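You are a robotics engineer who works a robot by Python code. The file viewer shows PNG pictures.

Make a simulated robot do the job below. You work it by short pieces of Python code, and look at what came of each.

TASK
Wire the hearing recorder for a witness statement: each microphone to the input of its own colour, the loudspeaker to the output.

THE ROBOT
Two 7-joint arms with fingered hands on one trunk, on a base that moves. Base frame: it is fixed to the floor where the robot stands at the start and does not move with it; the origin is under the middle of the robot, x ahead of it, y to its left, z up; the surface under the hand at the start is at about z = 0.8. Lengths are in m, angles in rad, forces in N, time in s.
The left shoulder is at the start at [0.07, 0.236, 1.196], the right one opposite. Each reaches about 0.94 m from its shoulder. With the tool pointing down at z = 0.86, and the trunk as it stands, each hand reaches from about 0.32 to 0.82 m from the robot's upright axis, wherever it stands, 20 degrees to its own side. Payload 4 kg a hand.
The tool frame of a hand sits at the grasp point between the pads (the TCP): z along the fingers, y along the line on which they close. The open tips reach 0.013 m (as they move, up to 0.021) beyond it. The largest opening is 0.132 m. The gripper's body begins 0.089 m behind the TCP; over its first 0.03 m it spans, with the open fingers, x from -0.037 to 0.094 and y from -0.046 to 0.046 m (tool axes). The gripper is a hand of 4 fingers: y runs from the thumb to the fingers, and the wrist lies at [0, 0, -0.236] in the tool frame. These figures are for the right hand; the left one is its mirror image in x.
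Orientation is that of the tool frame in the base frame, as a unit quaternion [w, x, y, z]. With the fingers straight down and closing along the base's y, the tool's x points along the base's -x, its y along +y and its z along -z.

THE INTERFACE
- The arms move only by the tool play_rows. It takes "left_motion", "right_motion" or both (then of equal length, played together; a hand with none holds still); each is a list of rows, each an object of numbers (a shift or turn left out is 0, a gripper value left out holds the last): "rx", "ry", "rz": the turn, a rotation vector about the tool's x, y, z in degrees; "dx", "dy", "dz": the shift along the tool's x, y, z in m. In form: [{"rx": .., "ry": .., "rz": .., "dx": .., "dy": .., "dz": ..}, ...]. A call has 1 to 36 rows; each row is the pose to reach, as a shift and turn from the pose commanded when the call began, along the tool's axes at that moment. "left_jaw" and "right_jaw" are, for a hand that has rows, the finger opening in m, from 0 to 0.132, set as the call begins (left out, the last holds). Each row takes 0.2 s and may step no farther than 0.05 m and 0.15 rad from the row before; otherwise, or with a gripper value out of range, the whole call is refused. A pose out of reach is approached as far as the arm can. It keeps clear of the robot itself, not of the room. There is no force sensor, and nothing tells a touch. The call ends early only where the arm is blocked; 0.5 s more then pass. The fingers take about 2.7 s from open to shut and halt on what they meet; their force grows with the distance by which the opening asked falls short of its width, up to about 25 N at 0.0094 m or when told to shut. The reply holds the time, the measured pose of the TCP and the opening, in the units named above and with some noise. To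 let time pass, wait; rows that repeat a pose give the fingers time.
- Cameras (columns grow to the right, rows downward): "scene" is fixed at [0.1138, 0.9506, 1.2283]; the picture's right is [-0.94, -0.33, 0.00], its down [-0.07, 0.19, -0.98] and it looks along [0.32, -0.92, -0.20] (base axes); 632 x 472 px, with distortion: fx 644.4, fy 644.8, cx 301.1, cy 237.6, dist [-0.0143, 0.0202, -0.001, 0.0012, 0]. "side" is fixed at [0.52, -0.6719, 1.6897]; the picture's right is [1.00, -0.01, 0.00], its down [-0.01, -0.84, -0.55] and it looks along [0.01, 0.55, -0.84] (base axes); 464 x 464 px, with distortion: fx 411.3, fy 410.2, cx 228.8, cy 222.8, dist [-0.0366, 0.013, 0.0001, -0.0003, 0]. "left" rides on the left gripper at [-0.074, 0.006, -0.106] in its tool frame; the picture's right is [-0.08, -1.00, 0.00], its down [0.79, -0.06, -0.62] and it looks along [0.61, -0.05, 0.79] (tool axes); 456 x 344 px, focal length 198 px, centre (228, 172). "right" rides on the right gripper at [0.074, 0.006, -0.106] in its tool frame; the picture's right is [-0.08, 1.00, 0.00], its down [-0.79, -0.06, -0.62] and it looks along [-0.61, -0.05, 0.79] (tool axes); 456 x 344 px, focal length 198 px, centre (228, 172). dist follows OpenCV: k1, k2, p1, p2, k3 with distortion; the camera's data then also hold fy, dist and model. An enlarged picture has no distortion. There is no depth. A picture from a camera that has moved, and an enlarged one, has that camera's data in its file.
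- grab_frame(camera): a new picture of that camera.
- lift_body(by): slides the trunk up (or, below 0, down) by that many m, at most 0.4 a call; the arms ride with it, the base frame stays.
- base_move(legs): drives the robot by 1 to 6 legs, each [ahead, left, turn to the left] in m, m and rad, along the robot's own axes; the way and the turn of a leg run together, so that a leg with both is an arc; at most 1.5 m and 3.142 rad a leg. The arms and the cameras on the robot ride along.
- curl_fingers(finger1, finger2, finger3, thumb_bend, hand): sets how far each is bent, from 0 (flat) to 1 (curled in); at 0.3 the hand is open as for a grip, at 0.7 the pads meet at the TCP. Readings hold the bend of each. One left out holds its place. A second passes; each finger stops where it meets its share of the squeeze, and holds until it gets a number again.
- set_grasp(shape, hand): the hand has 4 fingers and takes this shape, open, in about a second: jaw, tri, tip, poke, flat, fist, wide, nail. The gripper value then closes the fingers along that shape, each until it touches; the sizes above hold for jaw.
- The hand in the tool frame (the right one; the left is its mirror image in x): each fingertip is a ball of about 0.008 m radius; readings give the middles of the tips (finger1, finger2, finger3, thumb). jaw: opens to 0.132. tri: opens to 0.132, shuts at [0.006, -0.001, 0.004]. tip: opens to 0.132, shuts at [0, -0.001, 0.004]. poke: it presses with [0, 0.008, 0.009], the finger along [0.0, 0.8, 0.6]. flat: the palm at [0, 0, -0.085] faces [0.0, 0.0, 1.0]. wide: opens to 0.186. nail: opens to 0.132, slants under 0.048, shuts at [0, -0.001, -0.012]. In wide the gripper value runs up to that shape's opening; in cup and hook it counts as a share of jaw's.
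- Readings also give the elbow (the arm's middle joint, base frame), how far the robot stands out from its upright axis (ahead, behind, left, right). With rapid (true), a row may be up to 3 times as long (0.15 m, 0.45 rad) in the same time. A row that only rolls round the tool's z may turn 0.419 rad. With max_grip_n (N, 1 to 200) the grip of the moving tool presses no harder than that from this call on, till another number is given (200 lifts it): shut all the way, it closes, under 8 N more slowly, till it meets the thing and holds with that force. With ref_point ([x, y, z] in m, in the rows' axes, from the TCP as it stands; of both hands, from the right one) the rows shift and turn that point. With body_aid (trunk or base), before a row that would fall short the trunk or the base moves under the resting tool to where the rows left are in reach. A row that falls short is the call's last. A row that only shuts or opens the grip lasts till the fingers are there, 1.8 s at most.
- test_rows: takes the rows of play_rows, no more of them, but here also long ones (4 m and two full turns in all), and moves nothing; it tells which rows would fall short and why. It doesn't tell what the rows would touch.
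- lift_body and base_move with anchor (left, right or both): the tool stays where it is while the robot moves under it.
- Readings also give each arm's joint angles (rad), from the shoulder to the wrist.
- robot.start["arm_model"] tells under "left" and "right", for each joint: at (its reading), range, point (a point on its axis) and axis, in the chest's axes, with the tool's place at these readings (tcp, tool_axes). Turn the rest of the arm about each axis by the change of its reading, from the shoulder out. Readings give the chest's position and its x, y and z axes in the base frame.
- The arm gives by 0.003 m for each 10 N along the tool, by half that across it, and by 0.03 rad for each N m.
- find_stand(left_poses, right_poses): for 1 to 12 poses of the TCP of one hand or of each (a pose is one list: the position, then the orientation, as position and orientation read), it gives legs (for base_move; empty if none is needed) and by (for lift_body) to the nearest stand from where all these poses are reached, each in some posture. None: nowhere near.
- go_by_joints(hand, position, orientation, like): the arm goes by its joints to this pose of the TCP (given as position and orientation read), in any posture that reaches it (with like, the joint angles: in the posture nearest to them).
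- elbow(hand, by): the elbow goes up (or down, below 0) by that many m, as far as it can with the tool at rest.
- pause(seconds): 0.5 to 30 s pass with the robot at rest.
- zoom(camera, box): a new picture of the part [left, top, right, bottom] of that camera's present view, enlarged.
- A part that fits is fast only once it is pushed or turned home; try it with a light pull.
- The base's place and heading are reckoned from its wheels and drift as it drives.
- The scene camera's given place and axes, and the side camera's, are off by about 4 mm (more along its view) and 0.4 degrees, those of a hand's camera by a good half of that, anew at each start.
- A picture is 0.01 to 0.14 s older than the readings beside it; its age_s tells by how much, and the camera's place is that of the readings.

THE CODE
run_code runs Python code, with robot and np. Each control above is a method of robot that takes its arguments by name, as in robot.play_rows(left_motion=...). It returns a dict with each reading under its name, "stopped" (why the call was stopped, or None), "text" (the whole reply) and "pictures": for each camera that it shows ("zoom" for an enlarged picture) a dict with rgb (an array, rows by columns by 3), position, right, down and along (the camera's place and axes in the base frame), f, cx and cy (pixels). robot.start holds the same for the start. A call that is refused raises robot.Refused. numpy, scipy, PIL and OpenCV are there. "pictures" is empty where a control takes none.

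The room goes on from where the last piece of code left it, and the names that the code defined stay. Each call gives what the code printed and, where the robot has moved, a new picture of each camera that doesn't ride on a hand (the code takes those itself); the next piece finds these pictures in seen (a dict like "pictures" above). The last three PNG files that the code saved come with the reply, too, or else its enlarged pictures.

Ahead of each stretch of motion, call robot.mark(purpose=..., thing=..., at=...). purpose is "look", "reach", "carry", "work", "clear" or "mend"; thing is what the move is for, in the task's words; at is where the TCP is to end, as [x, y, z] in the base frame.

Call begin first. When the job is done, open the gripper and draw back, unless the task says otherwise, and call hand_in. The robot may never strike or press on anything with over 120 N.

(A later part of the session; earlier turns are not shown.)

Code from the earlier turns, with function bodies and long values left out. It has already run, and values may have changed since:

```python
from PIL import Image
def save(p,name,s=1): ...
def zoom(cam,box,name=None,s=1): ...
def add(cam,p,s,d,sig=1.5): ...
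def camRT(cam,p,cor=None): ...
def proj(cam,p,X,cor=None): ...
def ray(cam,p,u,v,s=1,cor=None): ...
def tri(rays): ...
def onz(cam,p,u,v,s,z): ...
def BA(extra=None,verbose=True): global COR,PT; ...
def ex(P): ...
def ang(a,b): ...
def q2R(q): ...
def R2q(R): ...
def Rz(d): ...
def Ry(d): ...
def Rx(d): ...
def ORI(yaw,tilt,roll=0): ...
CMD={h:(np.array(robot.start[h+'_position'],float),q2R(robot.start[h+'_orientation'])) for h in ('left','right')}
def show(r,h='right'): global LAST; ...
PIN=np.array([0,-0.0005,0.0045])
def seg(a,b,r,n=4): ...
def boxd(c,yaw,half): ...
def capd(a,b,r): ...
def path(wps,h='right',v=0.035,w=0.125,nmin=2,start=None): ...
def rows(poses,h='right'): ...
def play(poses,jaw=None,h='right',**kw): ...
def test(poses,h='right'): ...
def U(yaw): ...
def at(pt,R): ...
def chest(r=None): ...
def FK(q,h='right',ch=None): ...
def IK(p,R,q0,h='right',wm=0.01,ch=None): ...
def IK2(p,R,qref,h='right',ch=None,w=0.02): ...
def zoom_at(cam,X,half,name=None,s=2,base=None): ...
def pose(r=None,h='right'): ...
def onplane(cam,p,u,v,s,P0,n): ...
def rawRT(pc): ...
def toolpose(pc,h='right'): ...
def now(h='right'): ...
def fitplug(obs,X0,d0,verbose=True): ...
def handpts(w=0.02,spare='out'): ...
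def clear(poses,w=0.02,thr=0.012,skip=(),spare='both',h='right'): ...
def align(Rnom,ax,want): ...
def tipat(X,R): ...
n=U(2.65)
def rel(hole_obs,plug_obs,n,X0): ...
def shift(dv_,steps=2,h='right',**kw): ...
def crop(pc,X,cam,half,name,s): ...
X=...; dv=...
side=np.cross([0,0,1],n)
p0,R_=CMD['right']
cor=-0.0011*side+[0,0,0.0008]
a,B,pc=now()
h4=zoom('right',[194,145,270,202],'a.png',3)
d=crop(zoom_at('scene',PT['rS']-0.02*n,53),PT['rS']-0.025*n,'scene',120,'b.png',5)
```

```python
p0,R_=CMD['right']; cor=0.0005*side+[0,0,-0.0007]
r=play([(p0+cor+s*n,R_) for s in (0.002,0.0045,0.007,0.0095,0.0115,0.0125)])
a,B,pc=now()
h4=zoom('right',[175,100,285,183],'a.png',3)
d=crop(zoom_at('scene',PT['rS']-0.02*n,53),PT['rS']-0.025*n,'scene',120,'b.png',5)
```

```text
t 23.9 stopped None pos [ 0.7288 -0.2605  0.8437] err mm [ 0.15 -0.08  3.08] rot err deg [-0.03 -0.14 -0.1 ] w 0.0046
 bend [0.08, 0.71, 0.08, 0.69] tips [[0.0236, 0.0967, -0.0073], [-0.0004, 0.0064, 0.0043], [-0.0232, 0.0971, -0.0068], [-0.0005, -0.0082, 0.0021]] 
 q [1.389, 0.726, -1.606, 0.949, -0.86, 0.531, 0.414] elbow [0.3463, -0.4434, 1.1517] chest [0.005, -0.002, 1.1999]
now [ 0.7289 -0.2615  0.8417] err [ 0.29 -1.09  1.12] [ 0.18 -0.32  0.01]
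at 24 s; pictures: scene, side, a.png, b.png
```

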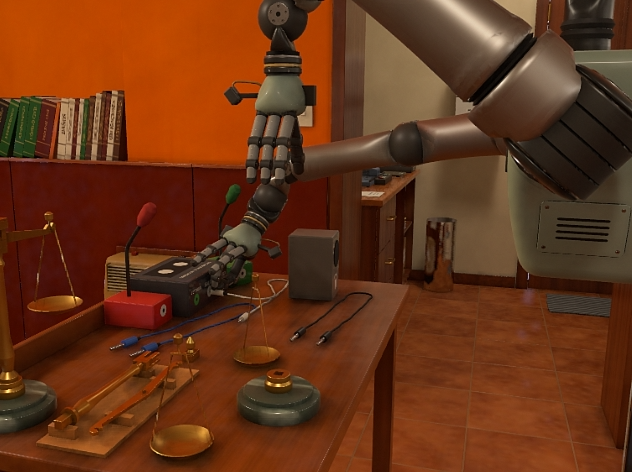

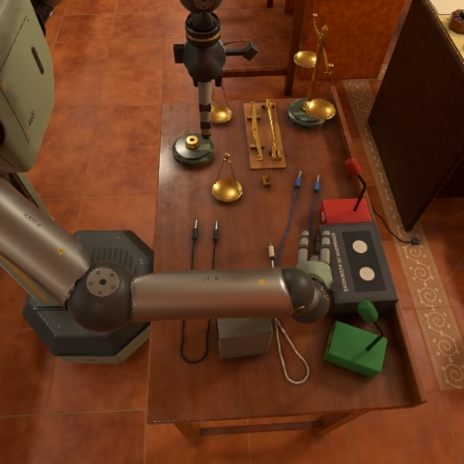

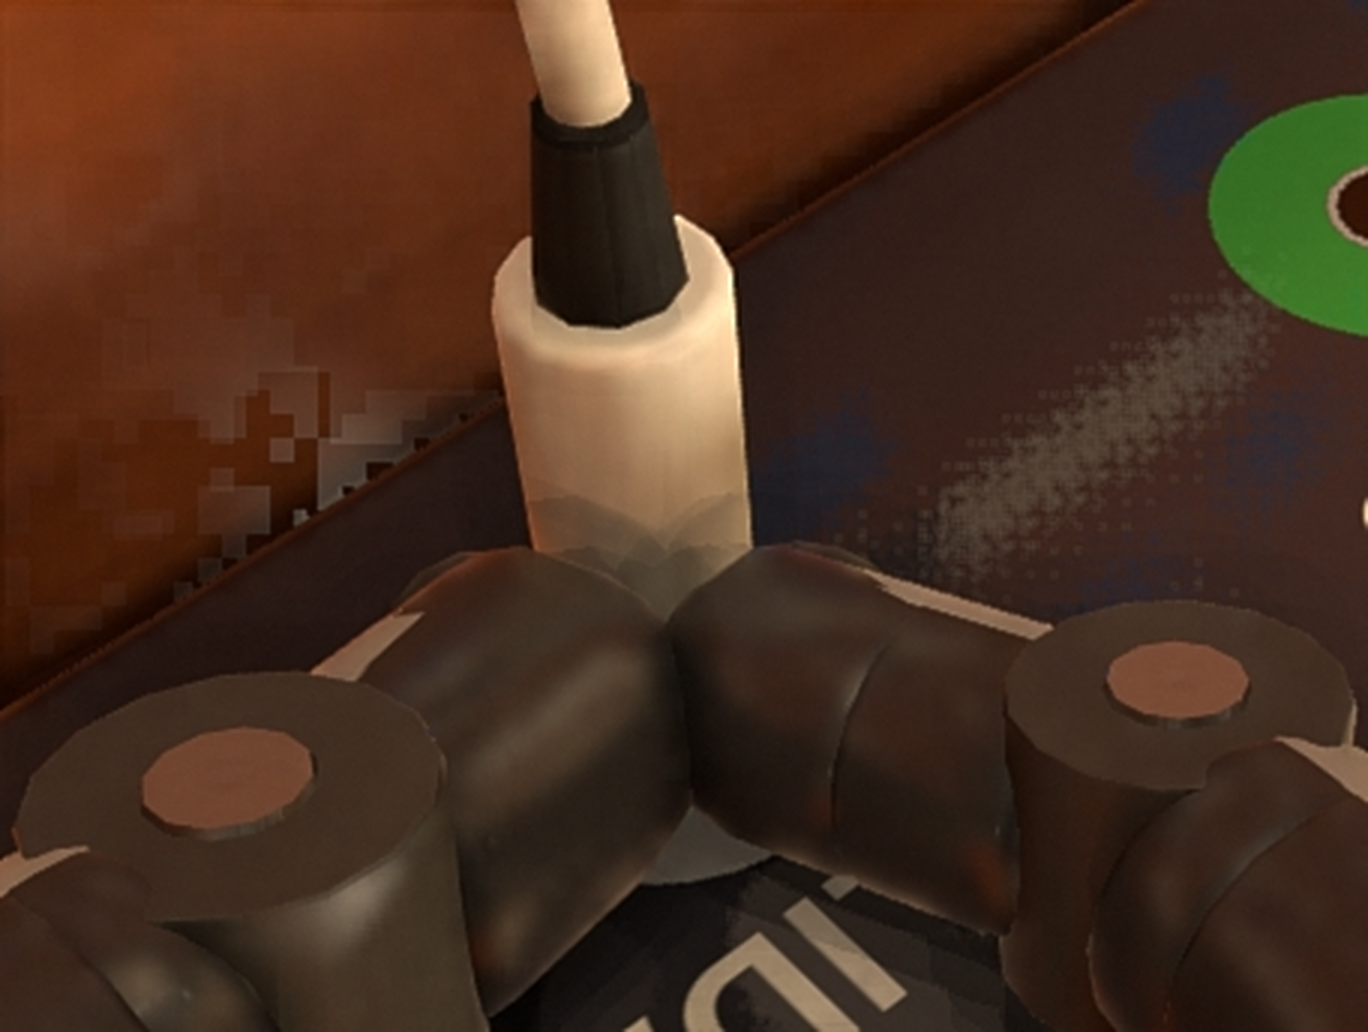

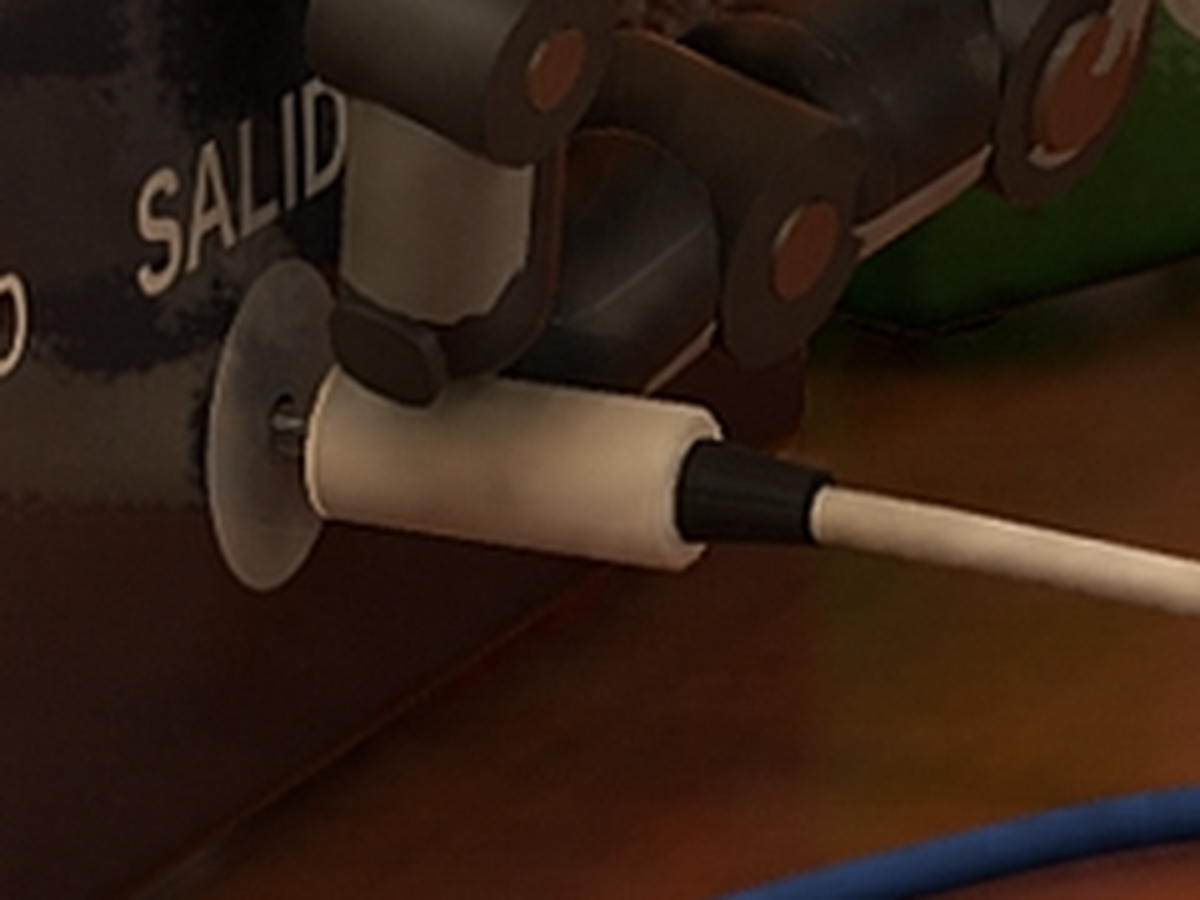

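```python
Hh=np.array([0.7419,-0.2532,0.8316])
X,dv=fitplug([('right',h4,3,0.0418,613,283,5),('right',h4,3,0.052,590,108,4),('scene',d,5,0.0138,330,440,5),('scene',d,5,0.0418,686,490,6),('scene',d,5,0.052,815,510,4)],Hh+0.01*n,n)
print('depth',(X-Hh)@n, 'pinch now',a+B@PIN)
PIN=np.array([0,-0.0005,0.004])
gp=Hh-(0.004+0.016)*n+[0,0,-0.0008]
R2=ORI(2.65,18,41)
print(gp,X-0.030*dv,clear([at(gp,R2),at(gp+0.005*n,R2)],0.012,0.02))
robot.mark(purpose='mend',thing='white plug, half in the output',at=at(gp,R2)[0].round(3).tolist())
p0,R_=CMD['right']
r=play([(p0-0.001*n,R_),(p0-0.003*n,R_)]+path([at(gp,R2)],start=(p0-0.003*n,R_),nmin=3),jaw=0.02)
a,B,pc=now()
h4=zoom('right',[175,110,285,193],'a.png',3)
d=crop(zoom_at('scene',PT['rS']-0.02*n,53),PT['rS']-0.025*n,'scene',120,'b.png',5)
```

```text
tip [ 0.7513 -0.252   0.832 ] yaw,pitch [2.23 2.81] res [ 0.1 -0.   0.1  0.3  0.1 -0.  -0.   0.3  0.3  0.2]
depth 0.009479925117985684 pinch now [ 0.7303 -0.2592  0.8381]
[ 0.7219 -0.2541  0.8308] [ 0.7214 -0.2532  0.8305] {('f2', 'rec'): (0.0059, 1), ('th', 'table'): (0.0115, 0), ('th', 'rec'): (0.0051, 1), ('f3', 'rec'): (0.0048, 0), ('palm', 'rec'): (0.0175, 1), ('cam', 'spk'): (0.0181, 0)}
t 25.8 stopped None pos [ 0.7217 -0.256   0.8337] err mm [ 0.92  0.3  -0.3 ] rot err deg [-0.2  -0.24  0.18] w 0.0207
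 bend [0.04, 0.64, 0.03, 0.64] tips [[0.0231, 0.099, -0.009], [0.0007, 0.0183, 0.0059], [-0.0228, 0.0986, -0.0093], [0.0002, -0.0202, 0.0039]] 
 q [1.351, 0.738, -1.581, 0.956, -0.841, 0.56, 0.417] elbow [0.3399, -0.4461, 1.1417] chest [0.0056, -0.0021, 1.1999]
now [ 0.7215 -0.2573  0.8328] err [ 0.7  -1.03 -1.22] [ 0.01 -0.17  0.31]
at 26 s; pictures: scene, side, a.png, b.png
```

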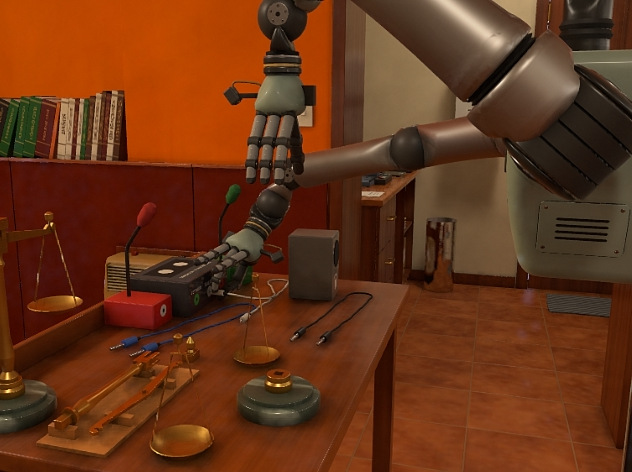

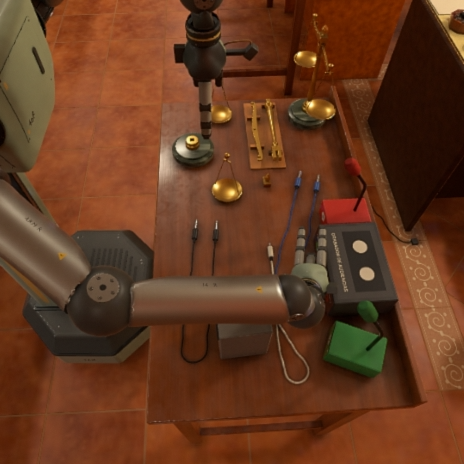

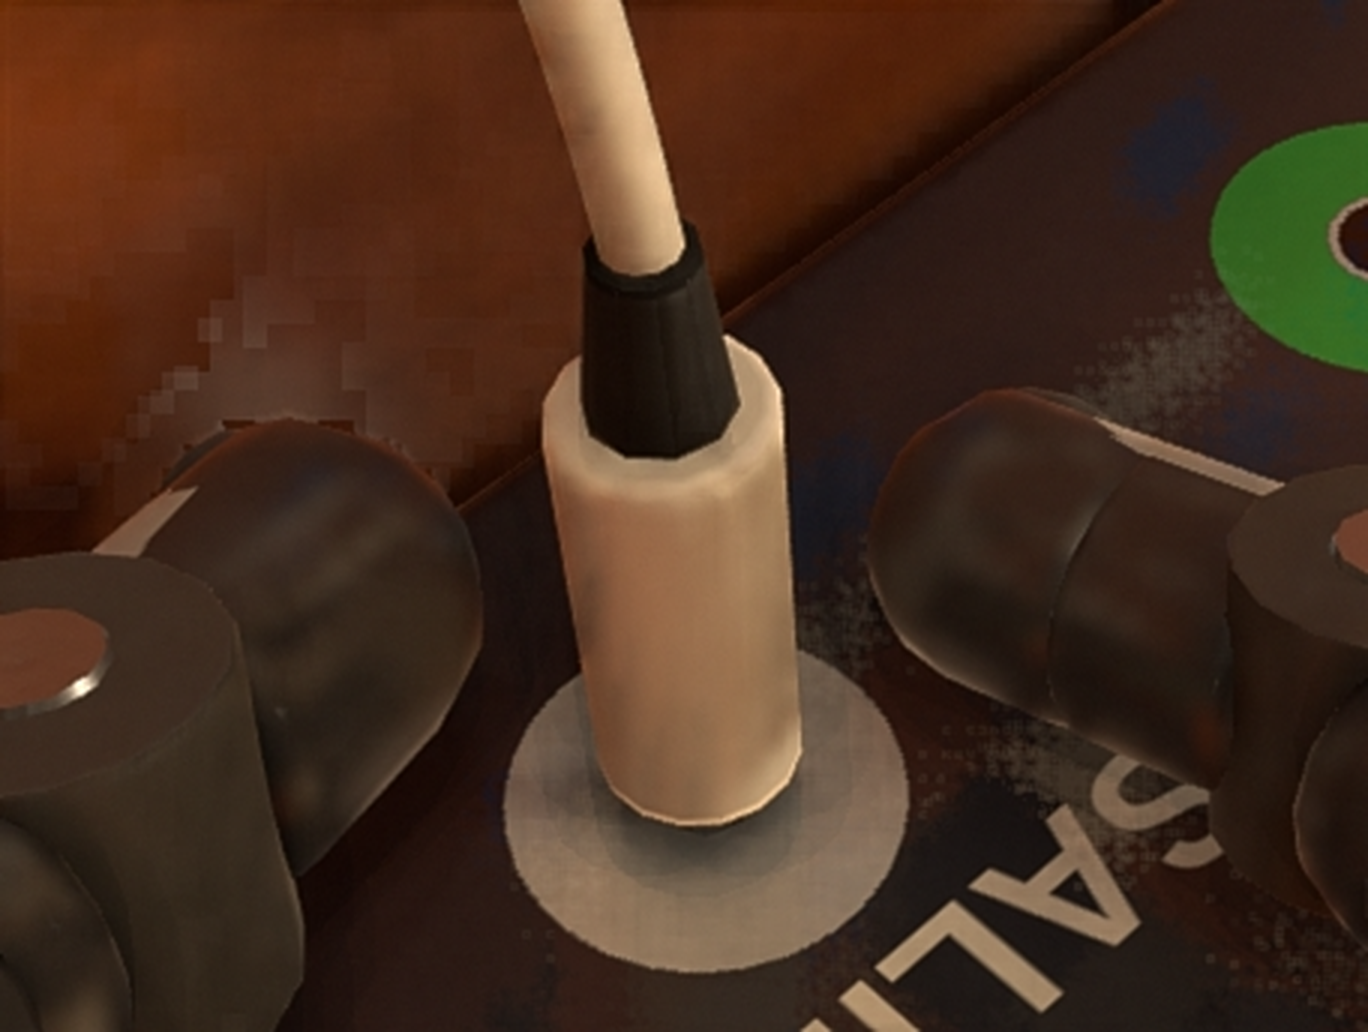

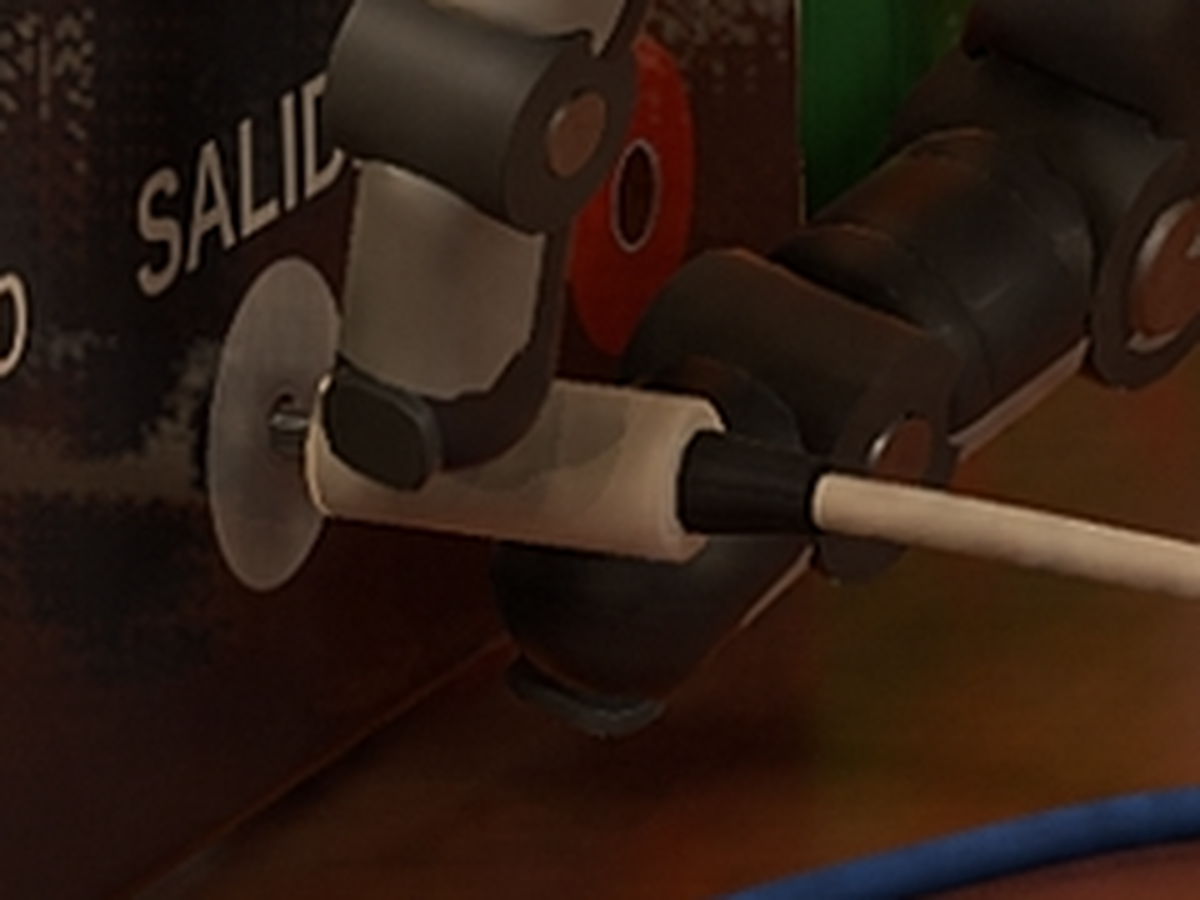

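```python
p0,R_=CMD['right']
r=play([(p0+[0,0,0.0005],R_)]*4,jaw=0.0,max_grip_n=25)
robot.mark(purpose='work',thing='white plug into the output (SALIDA)',at=(p0+0.006*n).round(3).tolist())
p0,R_=CMD['right']
r=play([(p0+s*n,R_) for s in (0.0015,0.003,0.0045,0.006,0.007)])
a,B,pc=now()
h4=zoom('right',[175,110,285,193],'a.png',3)
d=crop(zoom_at('scene',PT['rS']-0.02*n,53),PT['rS']-0.025*n,'scene',120,'b.png',5)
```

```text
t 28.3 stopped None pos [ 0.7216 -0.2557  0.8341] err mm [ 0.82  0.6  -0.4 ] rot err deg [-0.2  -0.13  0.22] w 0.0077
 bend [0.18, 0.68, 0.21, 0.68] tips [[0.0228, 0.0841, 0.0017], [0.0, 0.0114, 0.0049], [-0.0216, 0.0828, 0.0021], [-0.0002, -0.0113, 0.003]] 
 q [1.353, 0.744, -1.58, 0.963, -0.843, 0.557, 0.421] elbow [0.3417, -0.4465, 1.1395] chest [0.0059, -0.0026, 1.1992]
t 29.8 stopped None pos [ 0.7231 -0.2563  0.8343] err mm [-4.68 -0.33 -0.2 ] rot err deg [0.1  0.35 0.19] w 0.0079
 bend [0.18, 0.68, 0.23, 0.68] tips [[0.0228, 0.0841, 0.0017], [0.0, 0.0114, 0.0049], [-0.0227, 0.0817, 0.0031], [0.0009, -0.0108, 0.0018]] 
 q [1.356, 0.717, -1.592, 0.916, -0.85, 0.581, 0.412] elbow [0.3469, -0.4418, 1.1371] chest [0.0023, -0.0013, 1.1995]
now [ 0.7221 -0.2564  0.8336] err [-5.66 -0.47 -0.88] [0.14 0.33 0.21]
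at 30 s; pictures: scene, side, a.png, b.png
```

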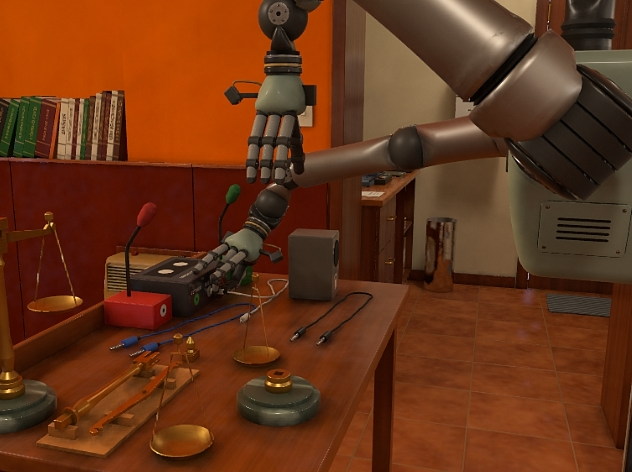

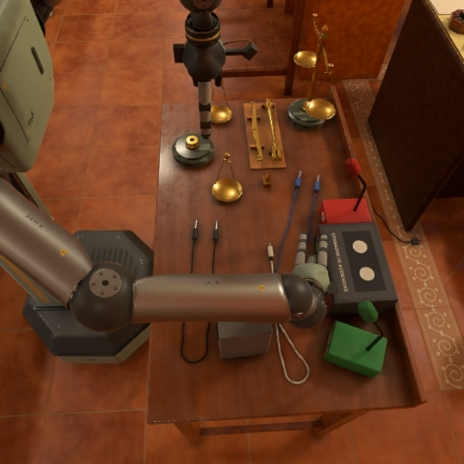

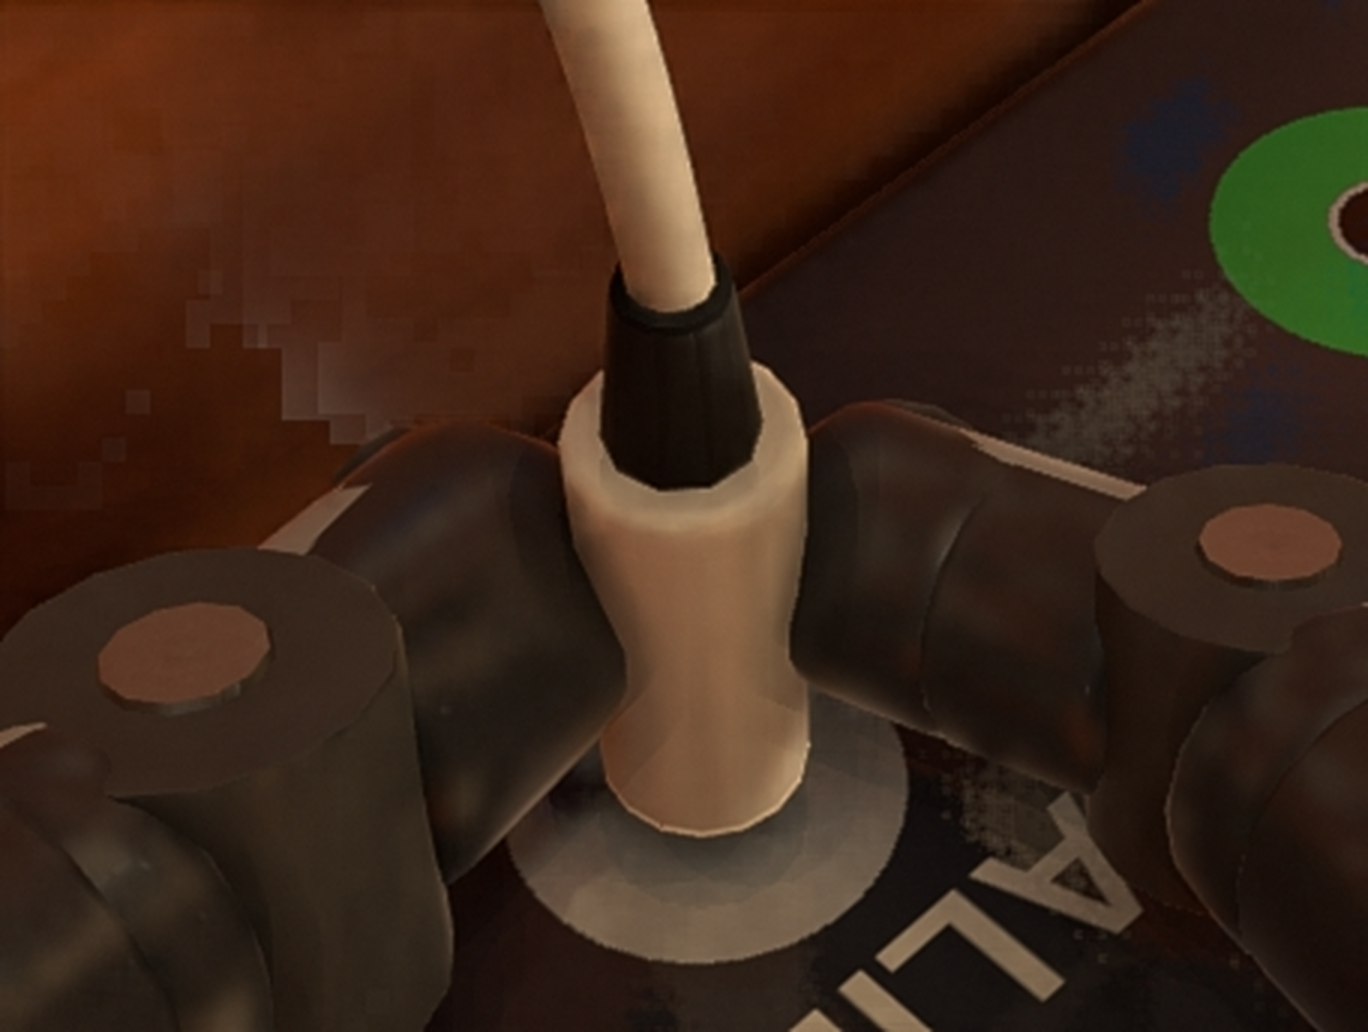

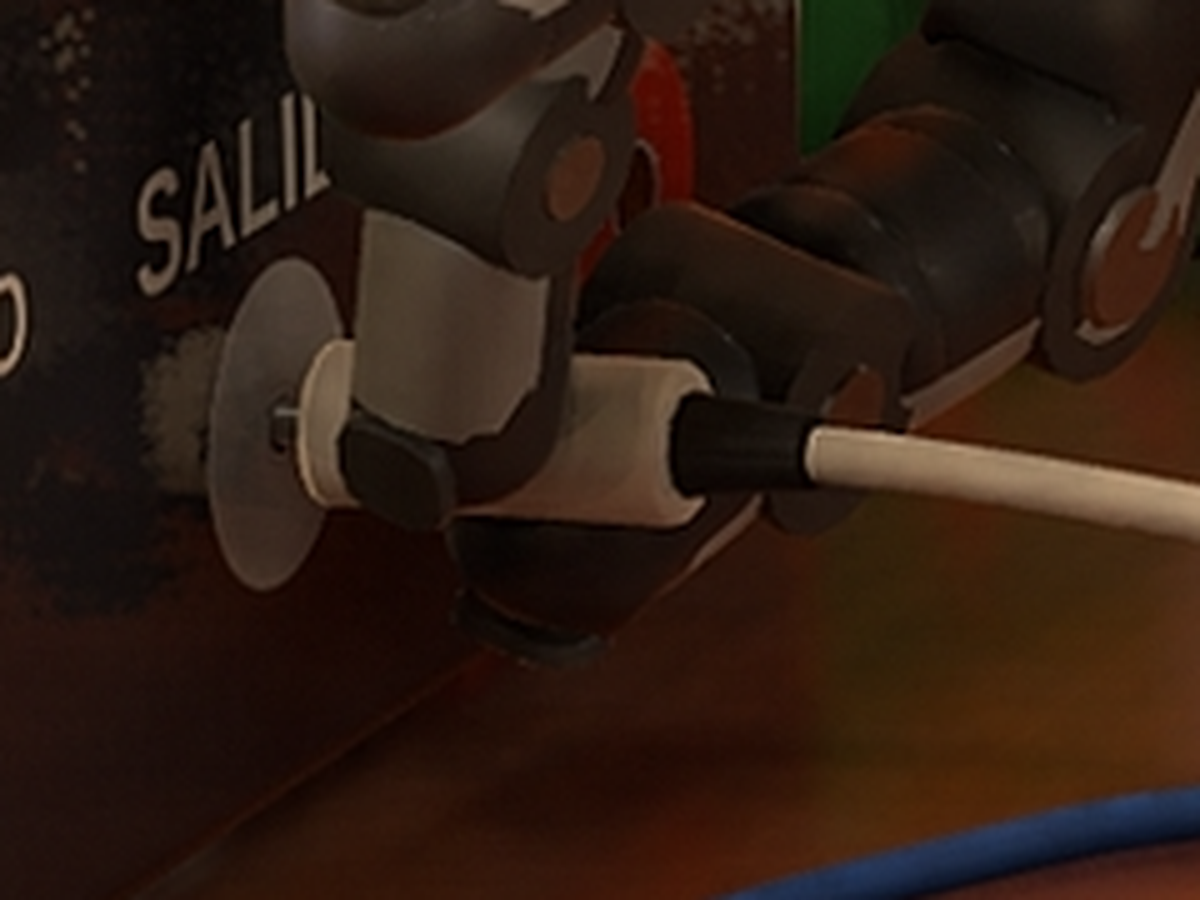

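```python
X,dv=fitplug([('right',h4,3,0.0418,683,445,5),('right',h4,3,0.052,671,292,4),('right',h4,3,0.0138,706,752,8),('scene',d,5,0.0138,322,422,5),('scene',d,5,0.0418,680,443,6),('scene',d,5,0.052,811,452,4)],Hh+0.01*n,n)
print('depth',(X-Hh)@n, 'hole in hand pic',proj('right',h4,Hh)*3)
p,R=pose(); print('f3',p+R@np.array(LAST['right_fingertips'][2]))
e=zoom_at('scene',PT['rS']+[0,0.03,0.02],53,'a.png',2)
```

```text
tip [ 0.7519 -0.2517  0.8323] yaw,pitch [ 2.81 -1.68] res [-0.2 -1.  -0.1  0.4  0.   0.2  0.1 -0.2 -0.2 -0.  -0.3 -0.3]
depth 0.010019016316260334 hole in hand pic [684.6845 788.0463]
f3 [ 0.743  -0.1964  0.891 ]
at 30 s; pictures: a.png
```

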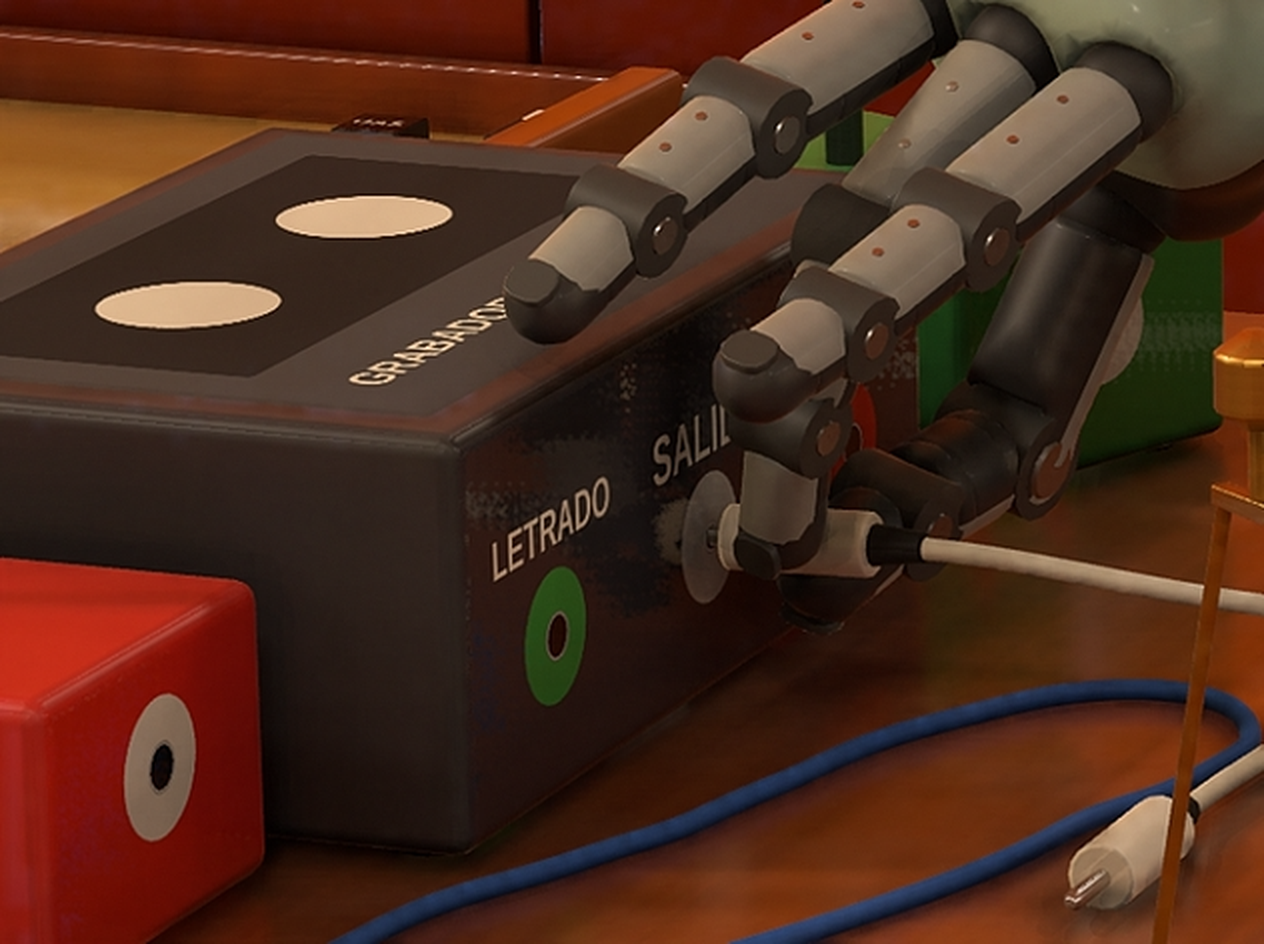

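```python
p0,R_=CMD['right']
r=play([(p0+[0,0,z],R_) for z in (-0.0005,-0.001,-0.0013)])
a,B,pc=now()
h4=zoom('right',[175,110,285,193],'a.png',3)
d=crop(zoom_at('scene',PT['rS']-0.02*n,53),PT['rS']-0.025*n,'scene',120,'b.png',5)
```

```text
t 30.7 stopped None pos [ 0.7232 -0.2567  0.8326] err mm [-4.58 -0.73 -0.6 ] rot err deg [0.08 0.1  0.22] w 0.0079
 bend [0.18, 0.68, 0.26, 0.68] tips [[0.0228, 0.0841, 0.0017], [0.0, 0.0114, 0.0049], [-0.0237, 0.0781, 0.0035], [0.0009, -0.0108, 0.0018]] 
 q [1.353, 0.717, -1.592, 0.915, -0.846, 0.583, 0.41] elbow [0.3471, -0.4405, 1.138] chest [0.0024, -0.0011, 1.1995]
now [ 0.7231 -0.2551  0.8321] err [-4.66  0.84 -1.06] [0.17 0.11 0.25]
at 31 s; pictures: scene, side, a.png, b.png
```

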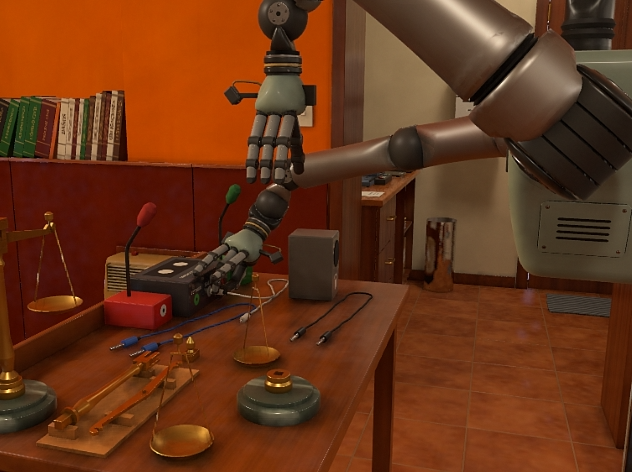

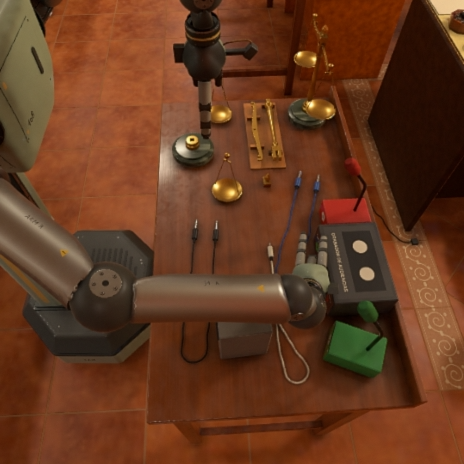

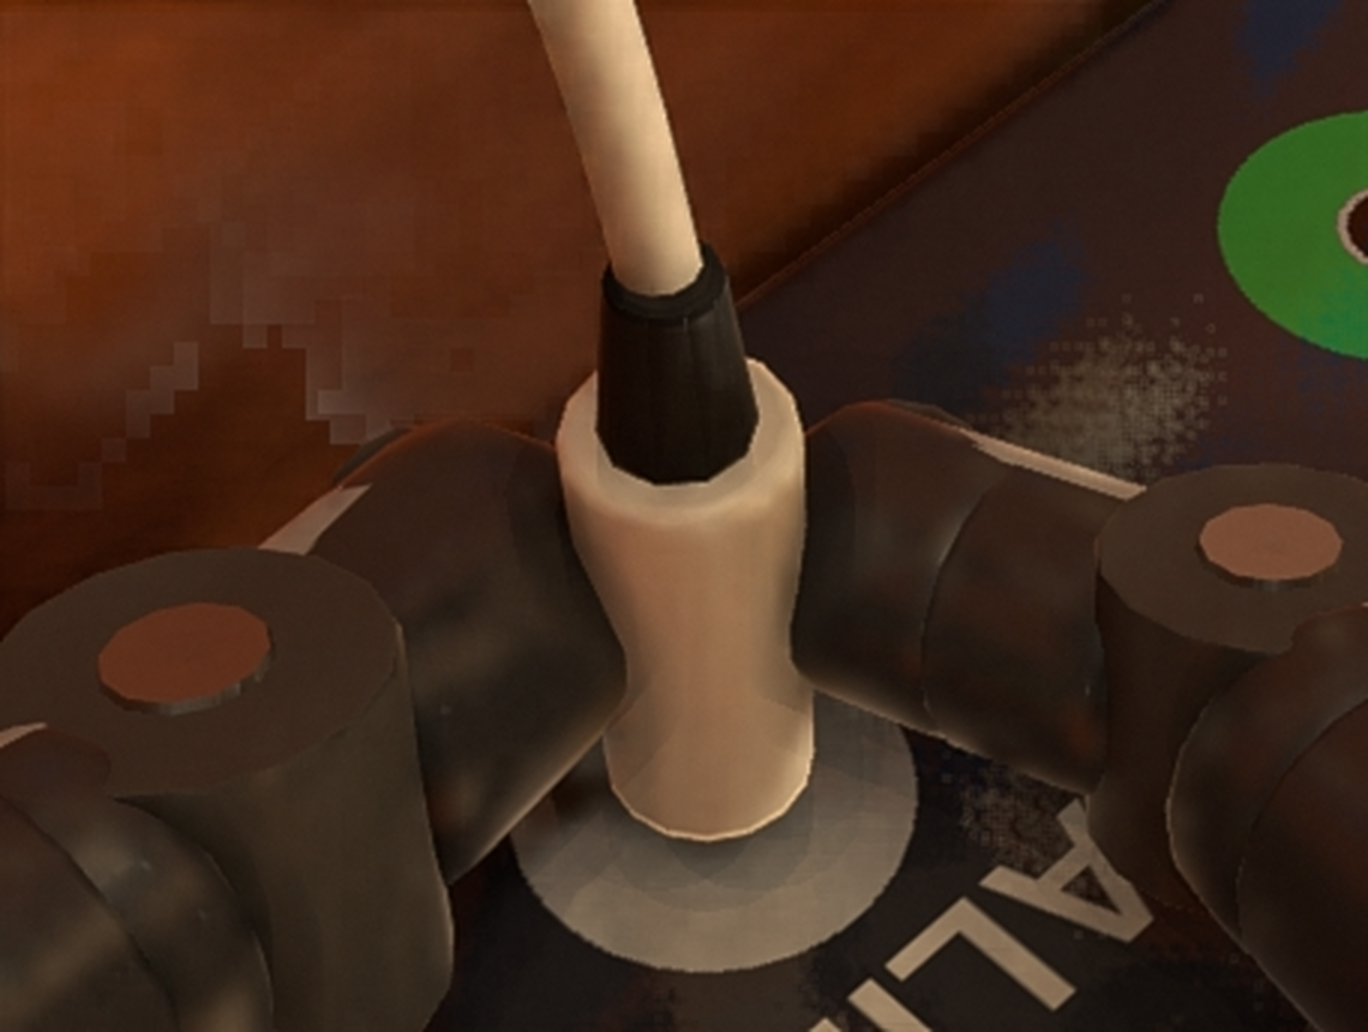

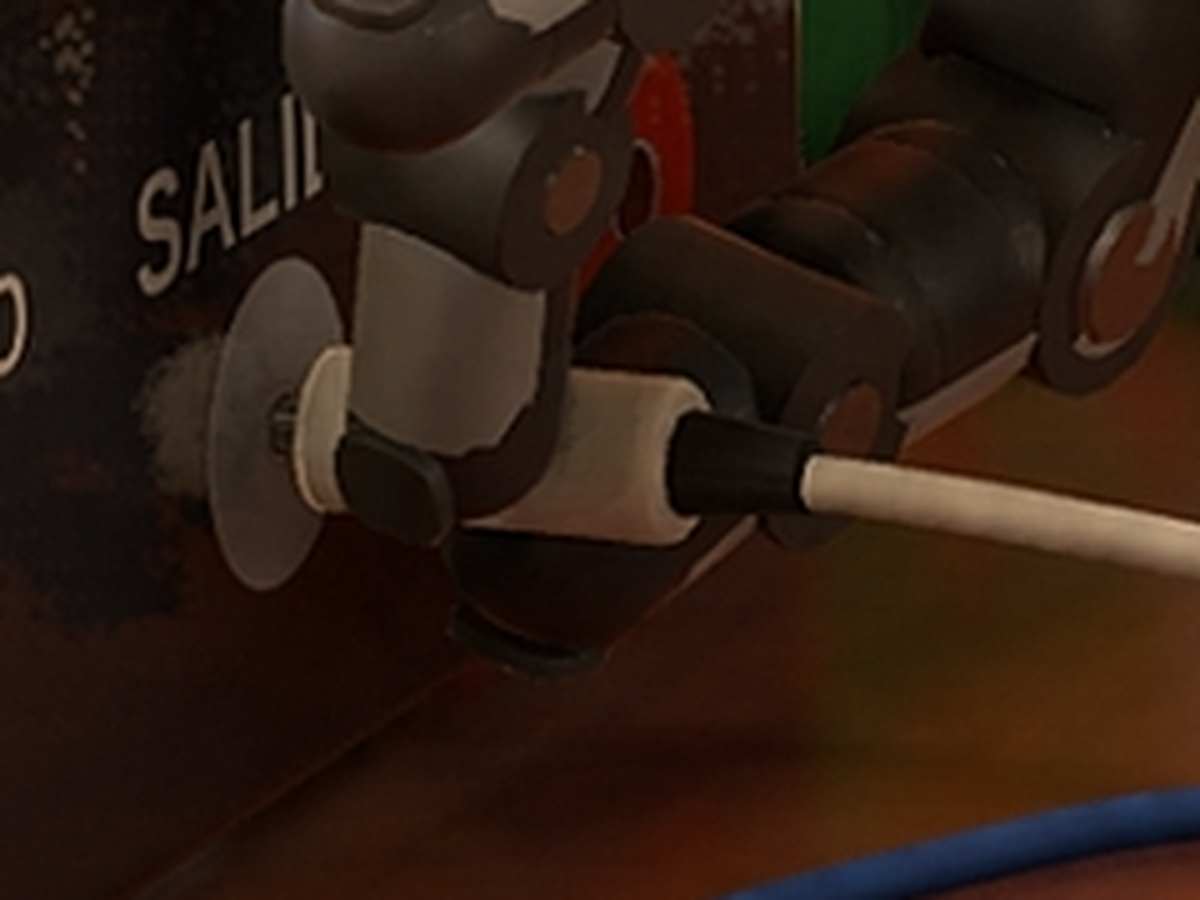

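```python
print(LAST['robot x, y, heading'],LAST['chest axes'])
I3=(np.zeros(3),np.eye(3))
print(FK(LAST['right_joint angles'],ch=I3)[0]-FK([1.353,0.744,-1.58,0.963,-0.843,0.557,0.421],ch=I3)[0], FK(LAST['right_joint angles'])[0], LAST['right_position'])
p0,R_=CMD['right']
r=play([(p0+s*n,R_) for s in (0.001,0.002,0.003,0.004)])
print(LAST['robot x, y, heading'],LAST['chest axes'])
a,B,pc=now()
h4=zoom('right',[175,110,285,193],'a.png',3)
d=crop(zoom_at('scene',PT['rS']-0.02*n,53),PT['rS']-0.025*n,'scene',120,'b.png',5)
```

```text
[-0.0019, -0.0002, -0.0] [[1.0, 0.0001, -0.0026], [-0.0001, 1.0, 0.0013], [0.0026, -0.0013, 1.0]]
[ 0.0033  0.0009 -0.0043] [ 0.7197 -0.2551  0.8346] [0.7232, -0.2567, 0.8326]
t 31.7 stopped None pos [ 0.727  -0.257   0.8333] err mm [-4.77 -1.21  0.1 ] rot err deg [-0.05  0.26  0.14] w 0.0079
 bend [0.18, 0.68, 0.26, 0.68] tips [[0.0228, 0.0841, 0.0017], [0.0, 0.0114, 0.0049], [-0.0237, 0.0781, 0.0035], [0.0009, -0.0108, 0.0018]] 
 q [1.36, 0.702, -1.597, 0.89, -0.848, 0.592, 0.407] elbow [0.349, -0.4362, 1.1375] chest [0.0027, -0.0013, 1.1994]
[-0.0019, -0.0002, -0.0] [[1.0, -0.0001, -0.0029], [0.0001, 1.0, 0.0015], [0.0029, -0.0015, 1.0]]
now [ 0.7265 -0.2556  0.8323] err [-5.31  0.19 -0.92] [0.19 0.15 0.15]
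at 32 s; pictures: scene, side, a.png, b.png
```

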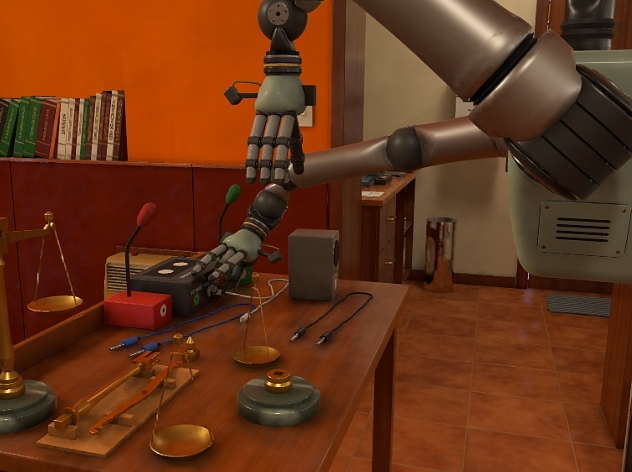

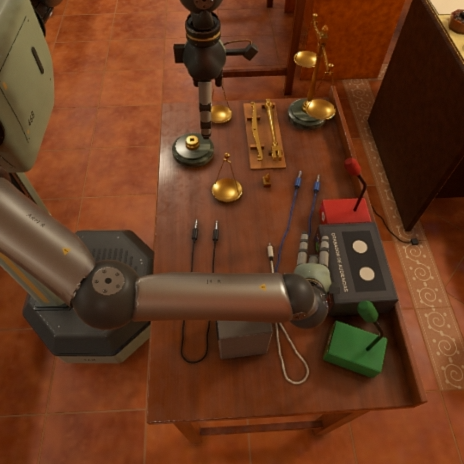

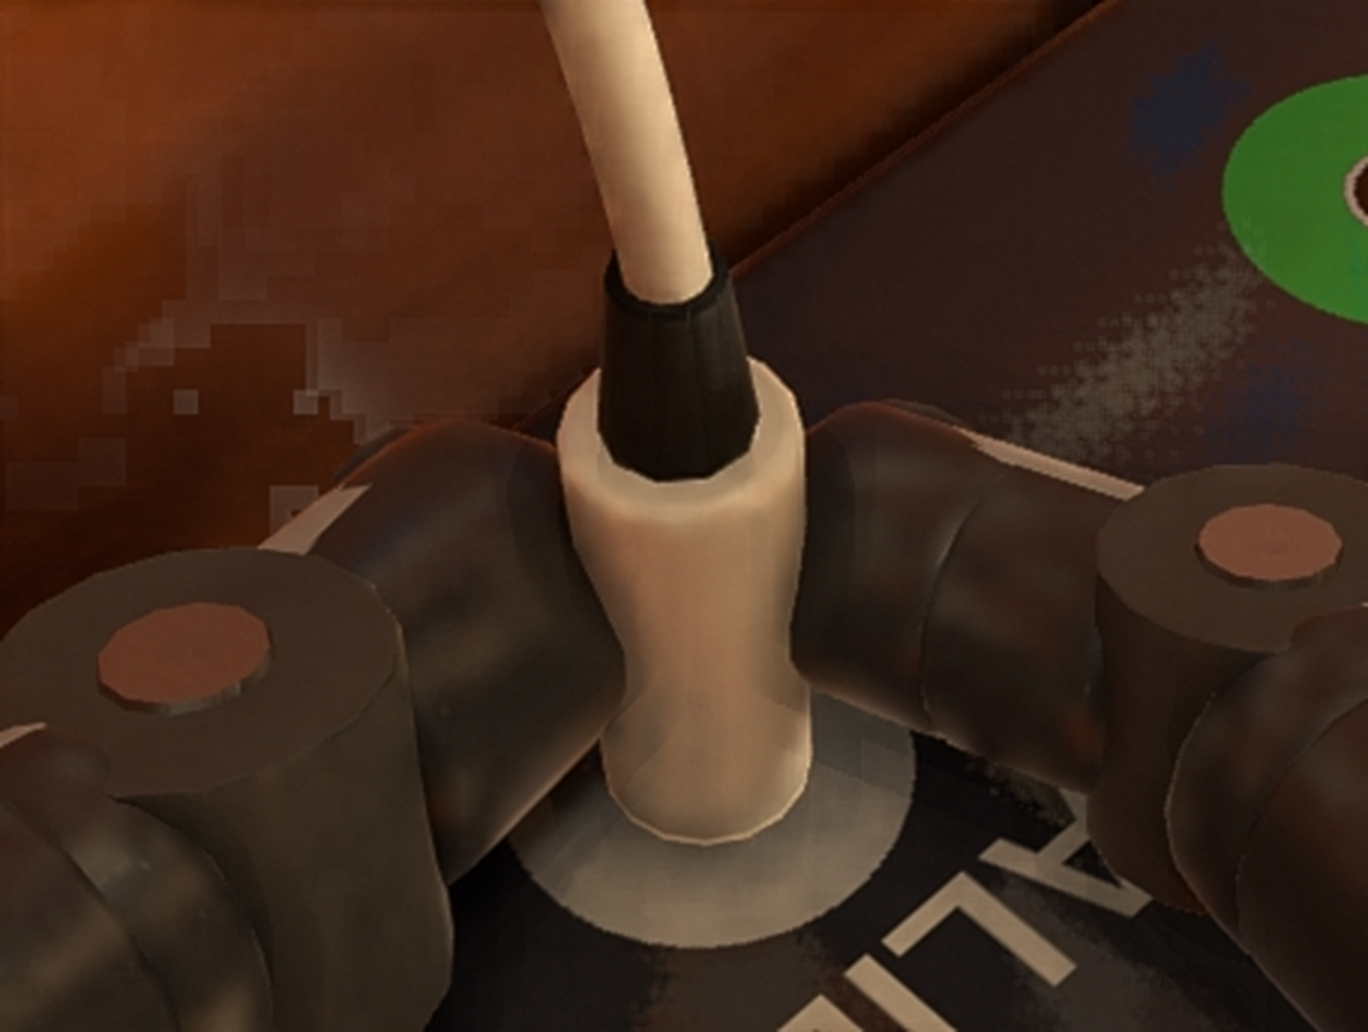

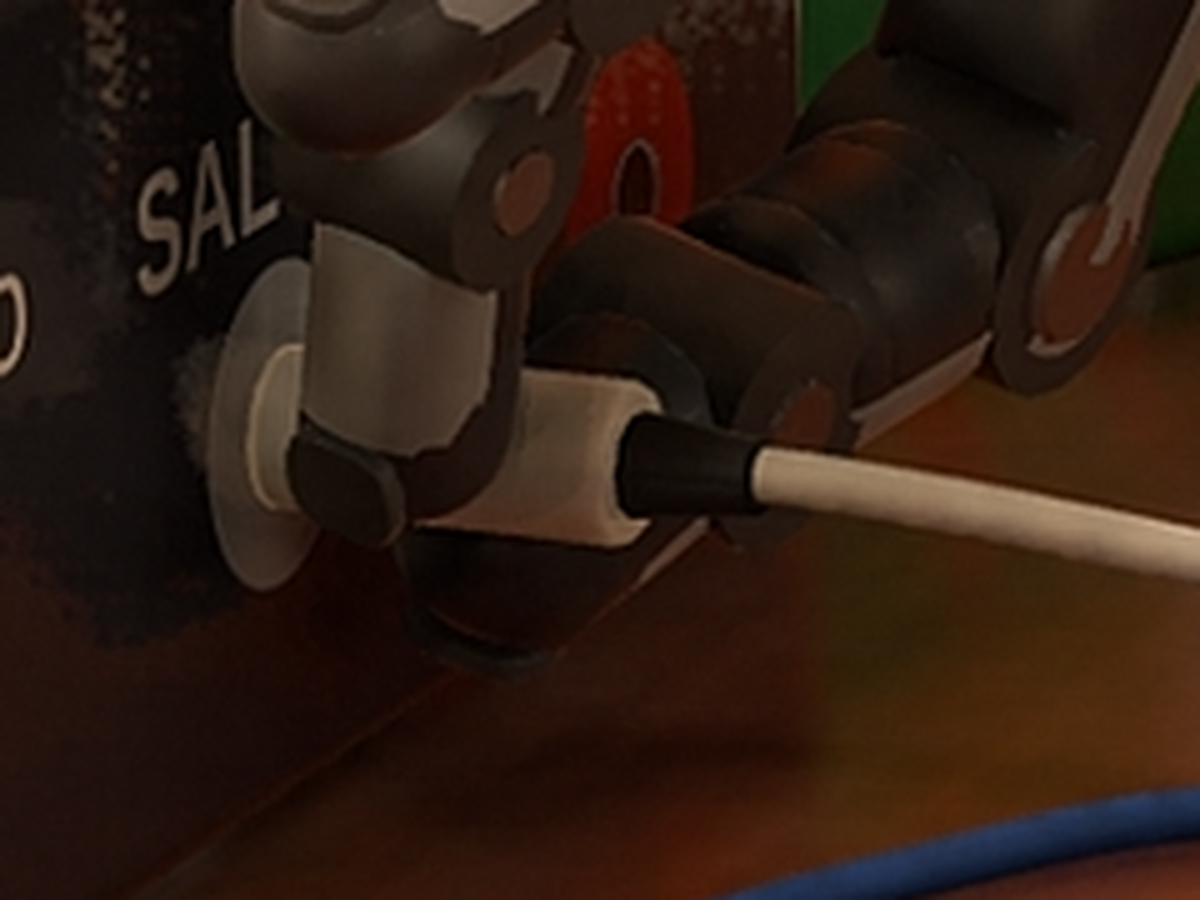

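```python
p0,R_=CMD['right']
r=play([(p0-s*n,R_) for s in (0.003,0.0055,0.0068)])
a,B,pc=now()
d=crop(zoom_at('scene',PT['rS']-0.02*n,53),PT['rS']-0.025*n,'scene',120,'b.png',4)
e=zoom('side',[235,225,355,345],'a.png',2)
```

```text
t 32.4 stopped None pos [ 0.7264 -0.2579  0.8331] err mm [ 1.42 -1.8  -0.1 ] rot err deg [0.09 0.14 0.11] w 0.0078
 bend [0.18, 0.68, 0.26, 0.68] tips [[0.0228, 0.0841, 0.0017], [0.0, 0.0114, 0.0049], [-0.0237, 0.0781, 0.0035], [0.0009, -0.0108, 0.0018]] 
 q [1.356, 0.717, -1.588, 0.916, -0.846, 0.578, 0.412] elbow [0.3454, -0.4405, 1.1415] chest [0.0048, -0.0023, 1.1994]
now [ 0.7262 -0.2553  0.8329] err [ 1.19  0.76 -0.32] [0.18 0.03 0.19]
at 32 s; pictures: scene, side, b.png, a.png
```

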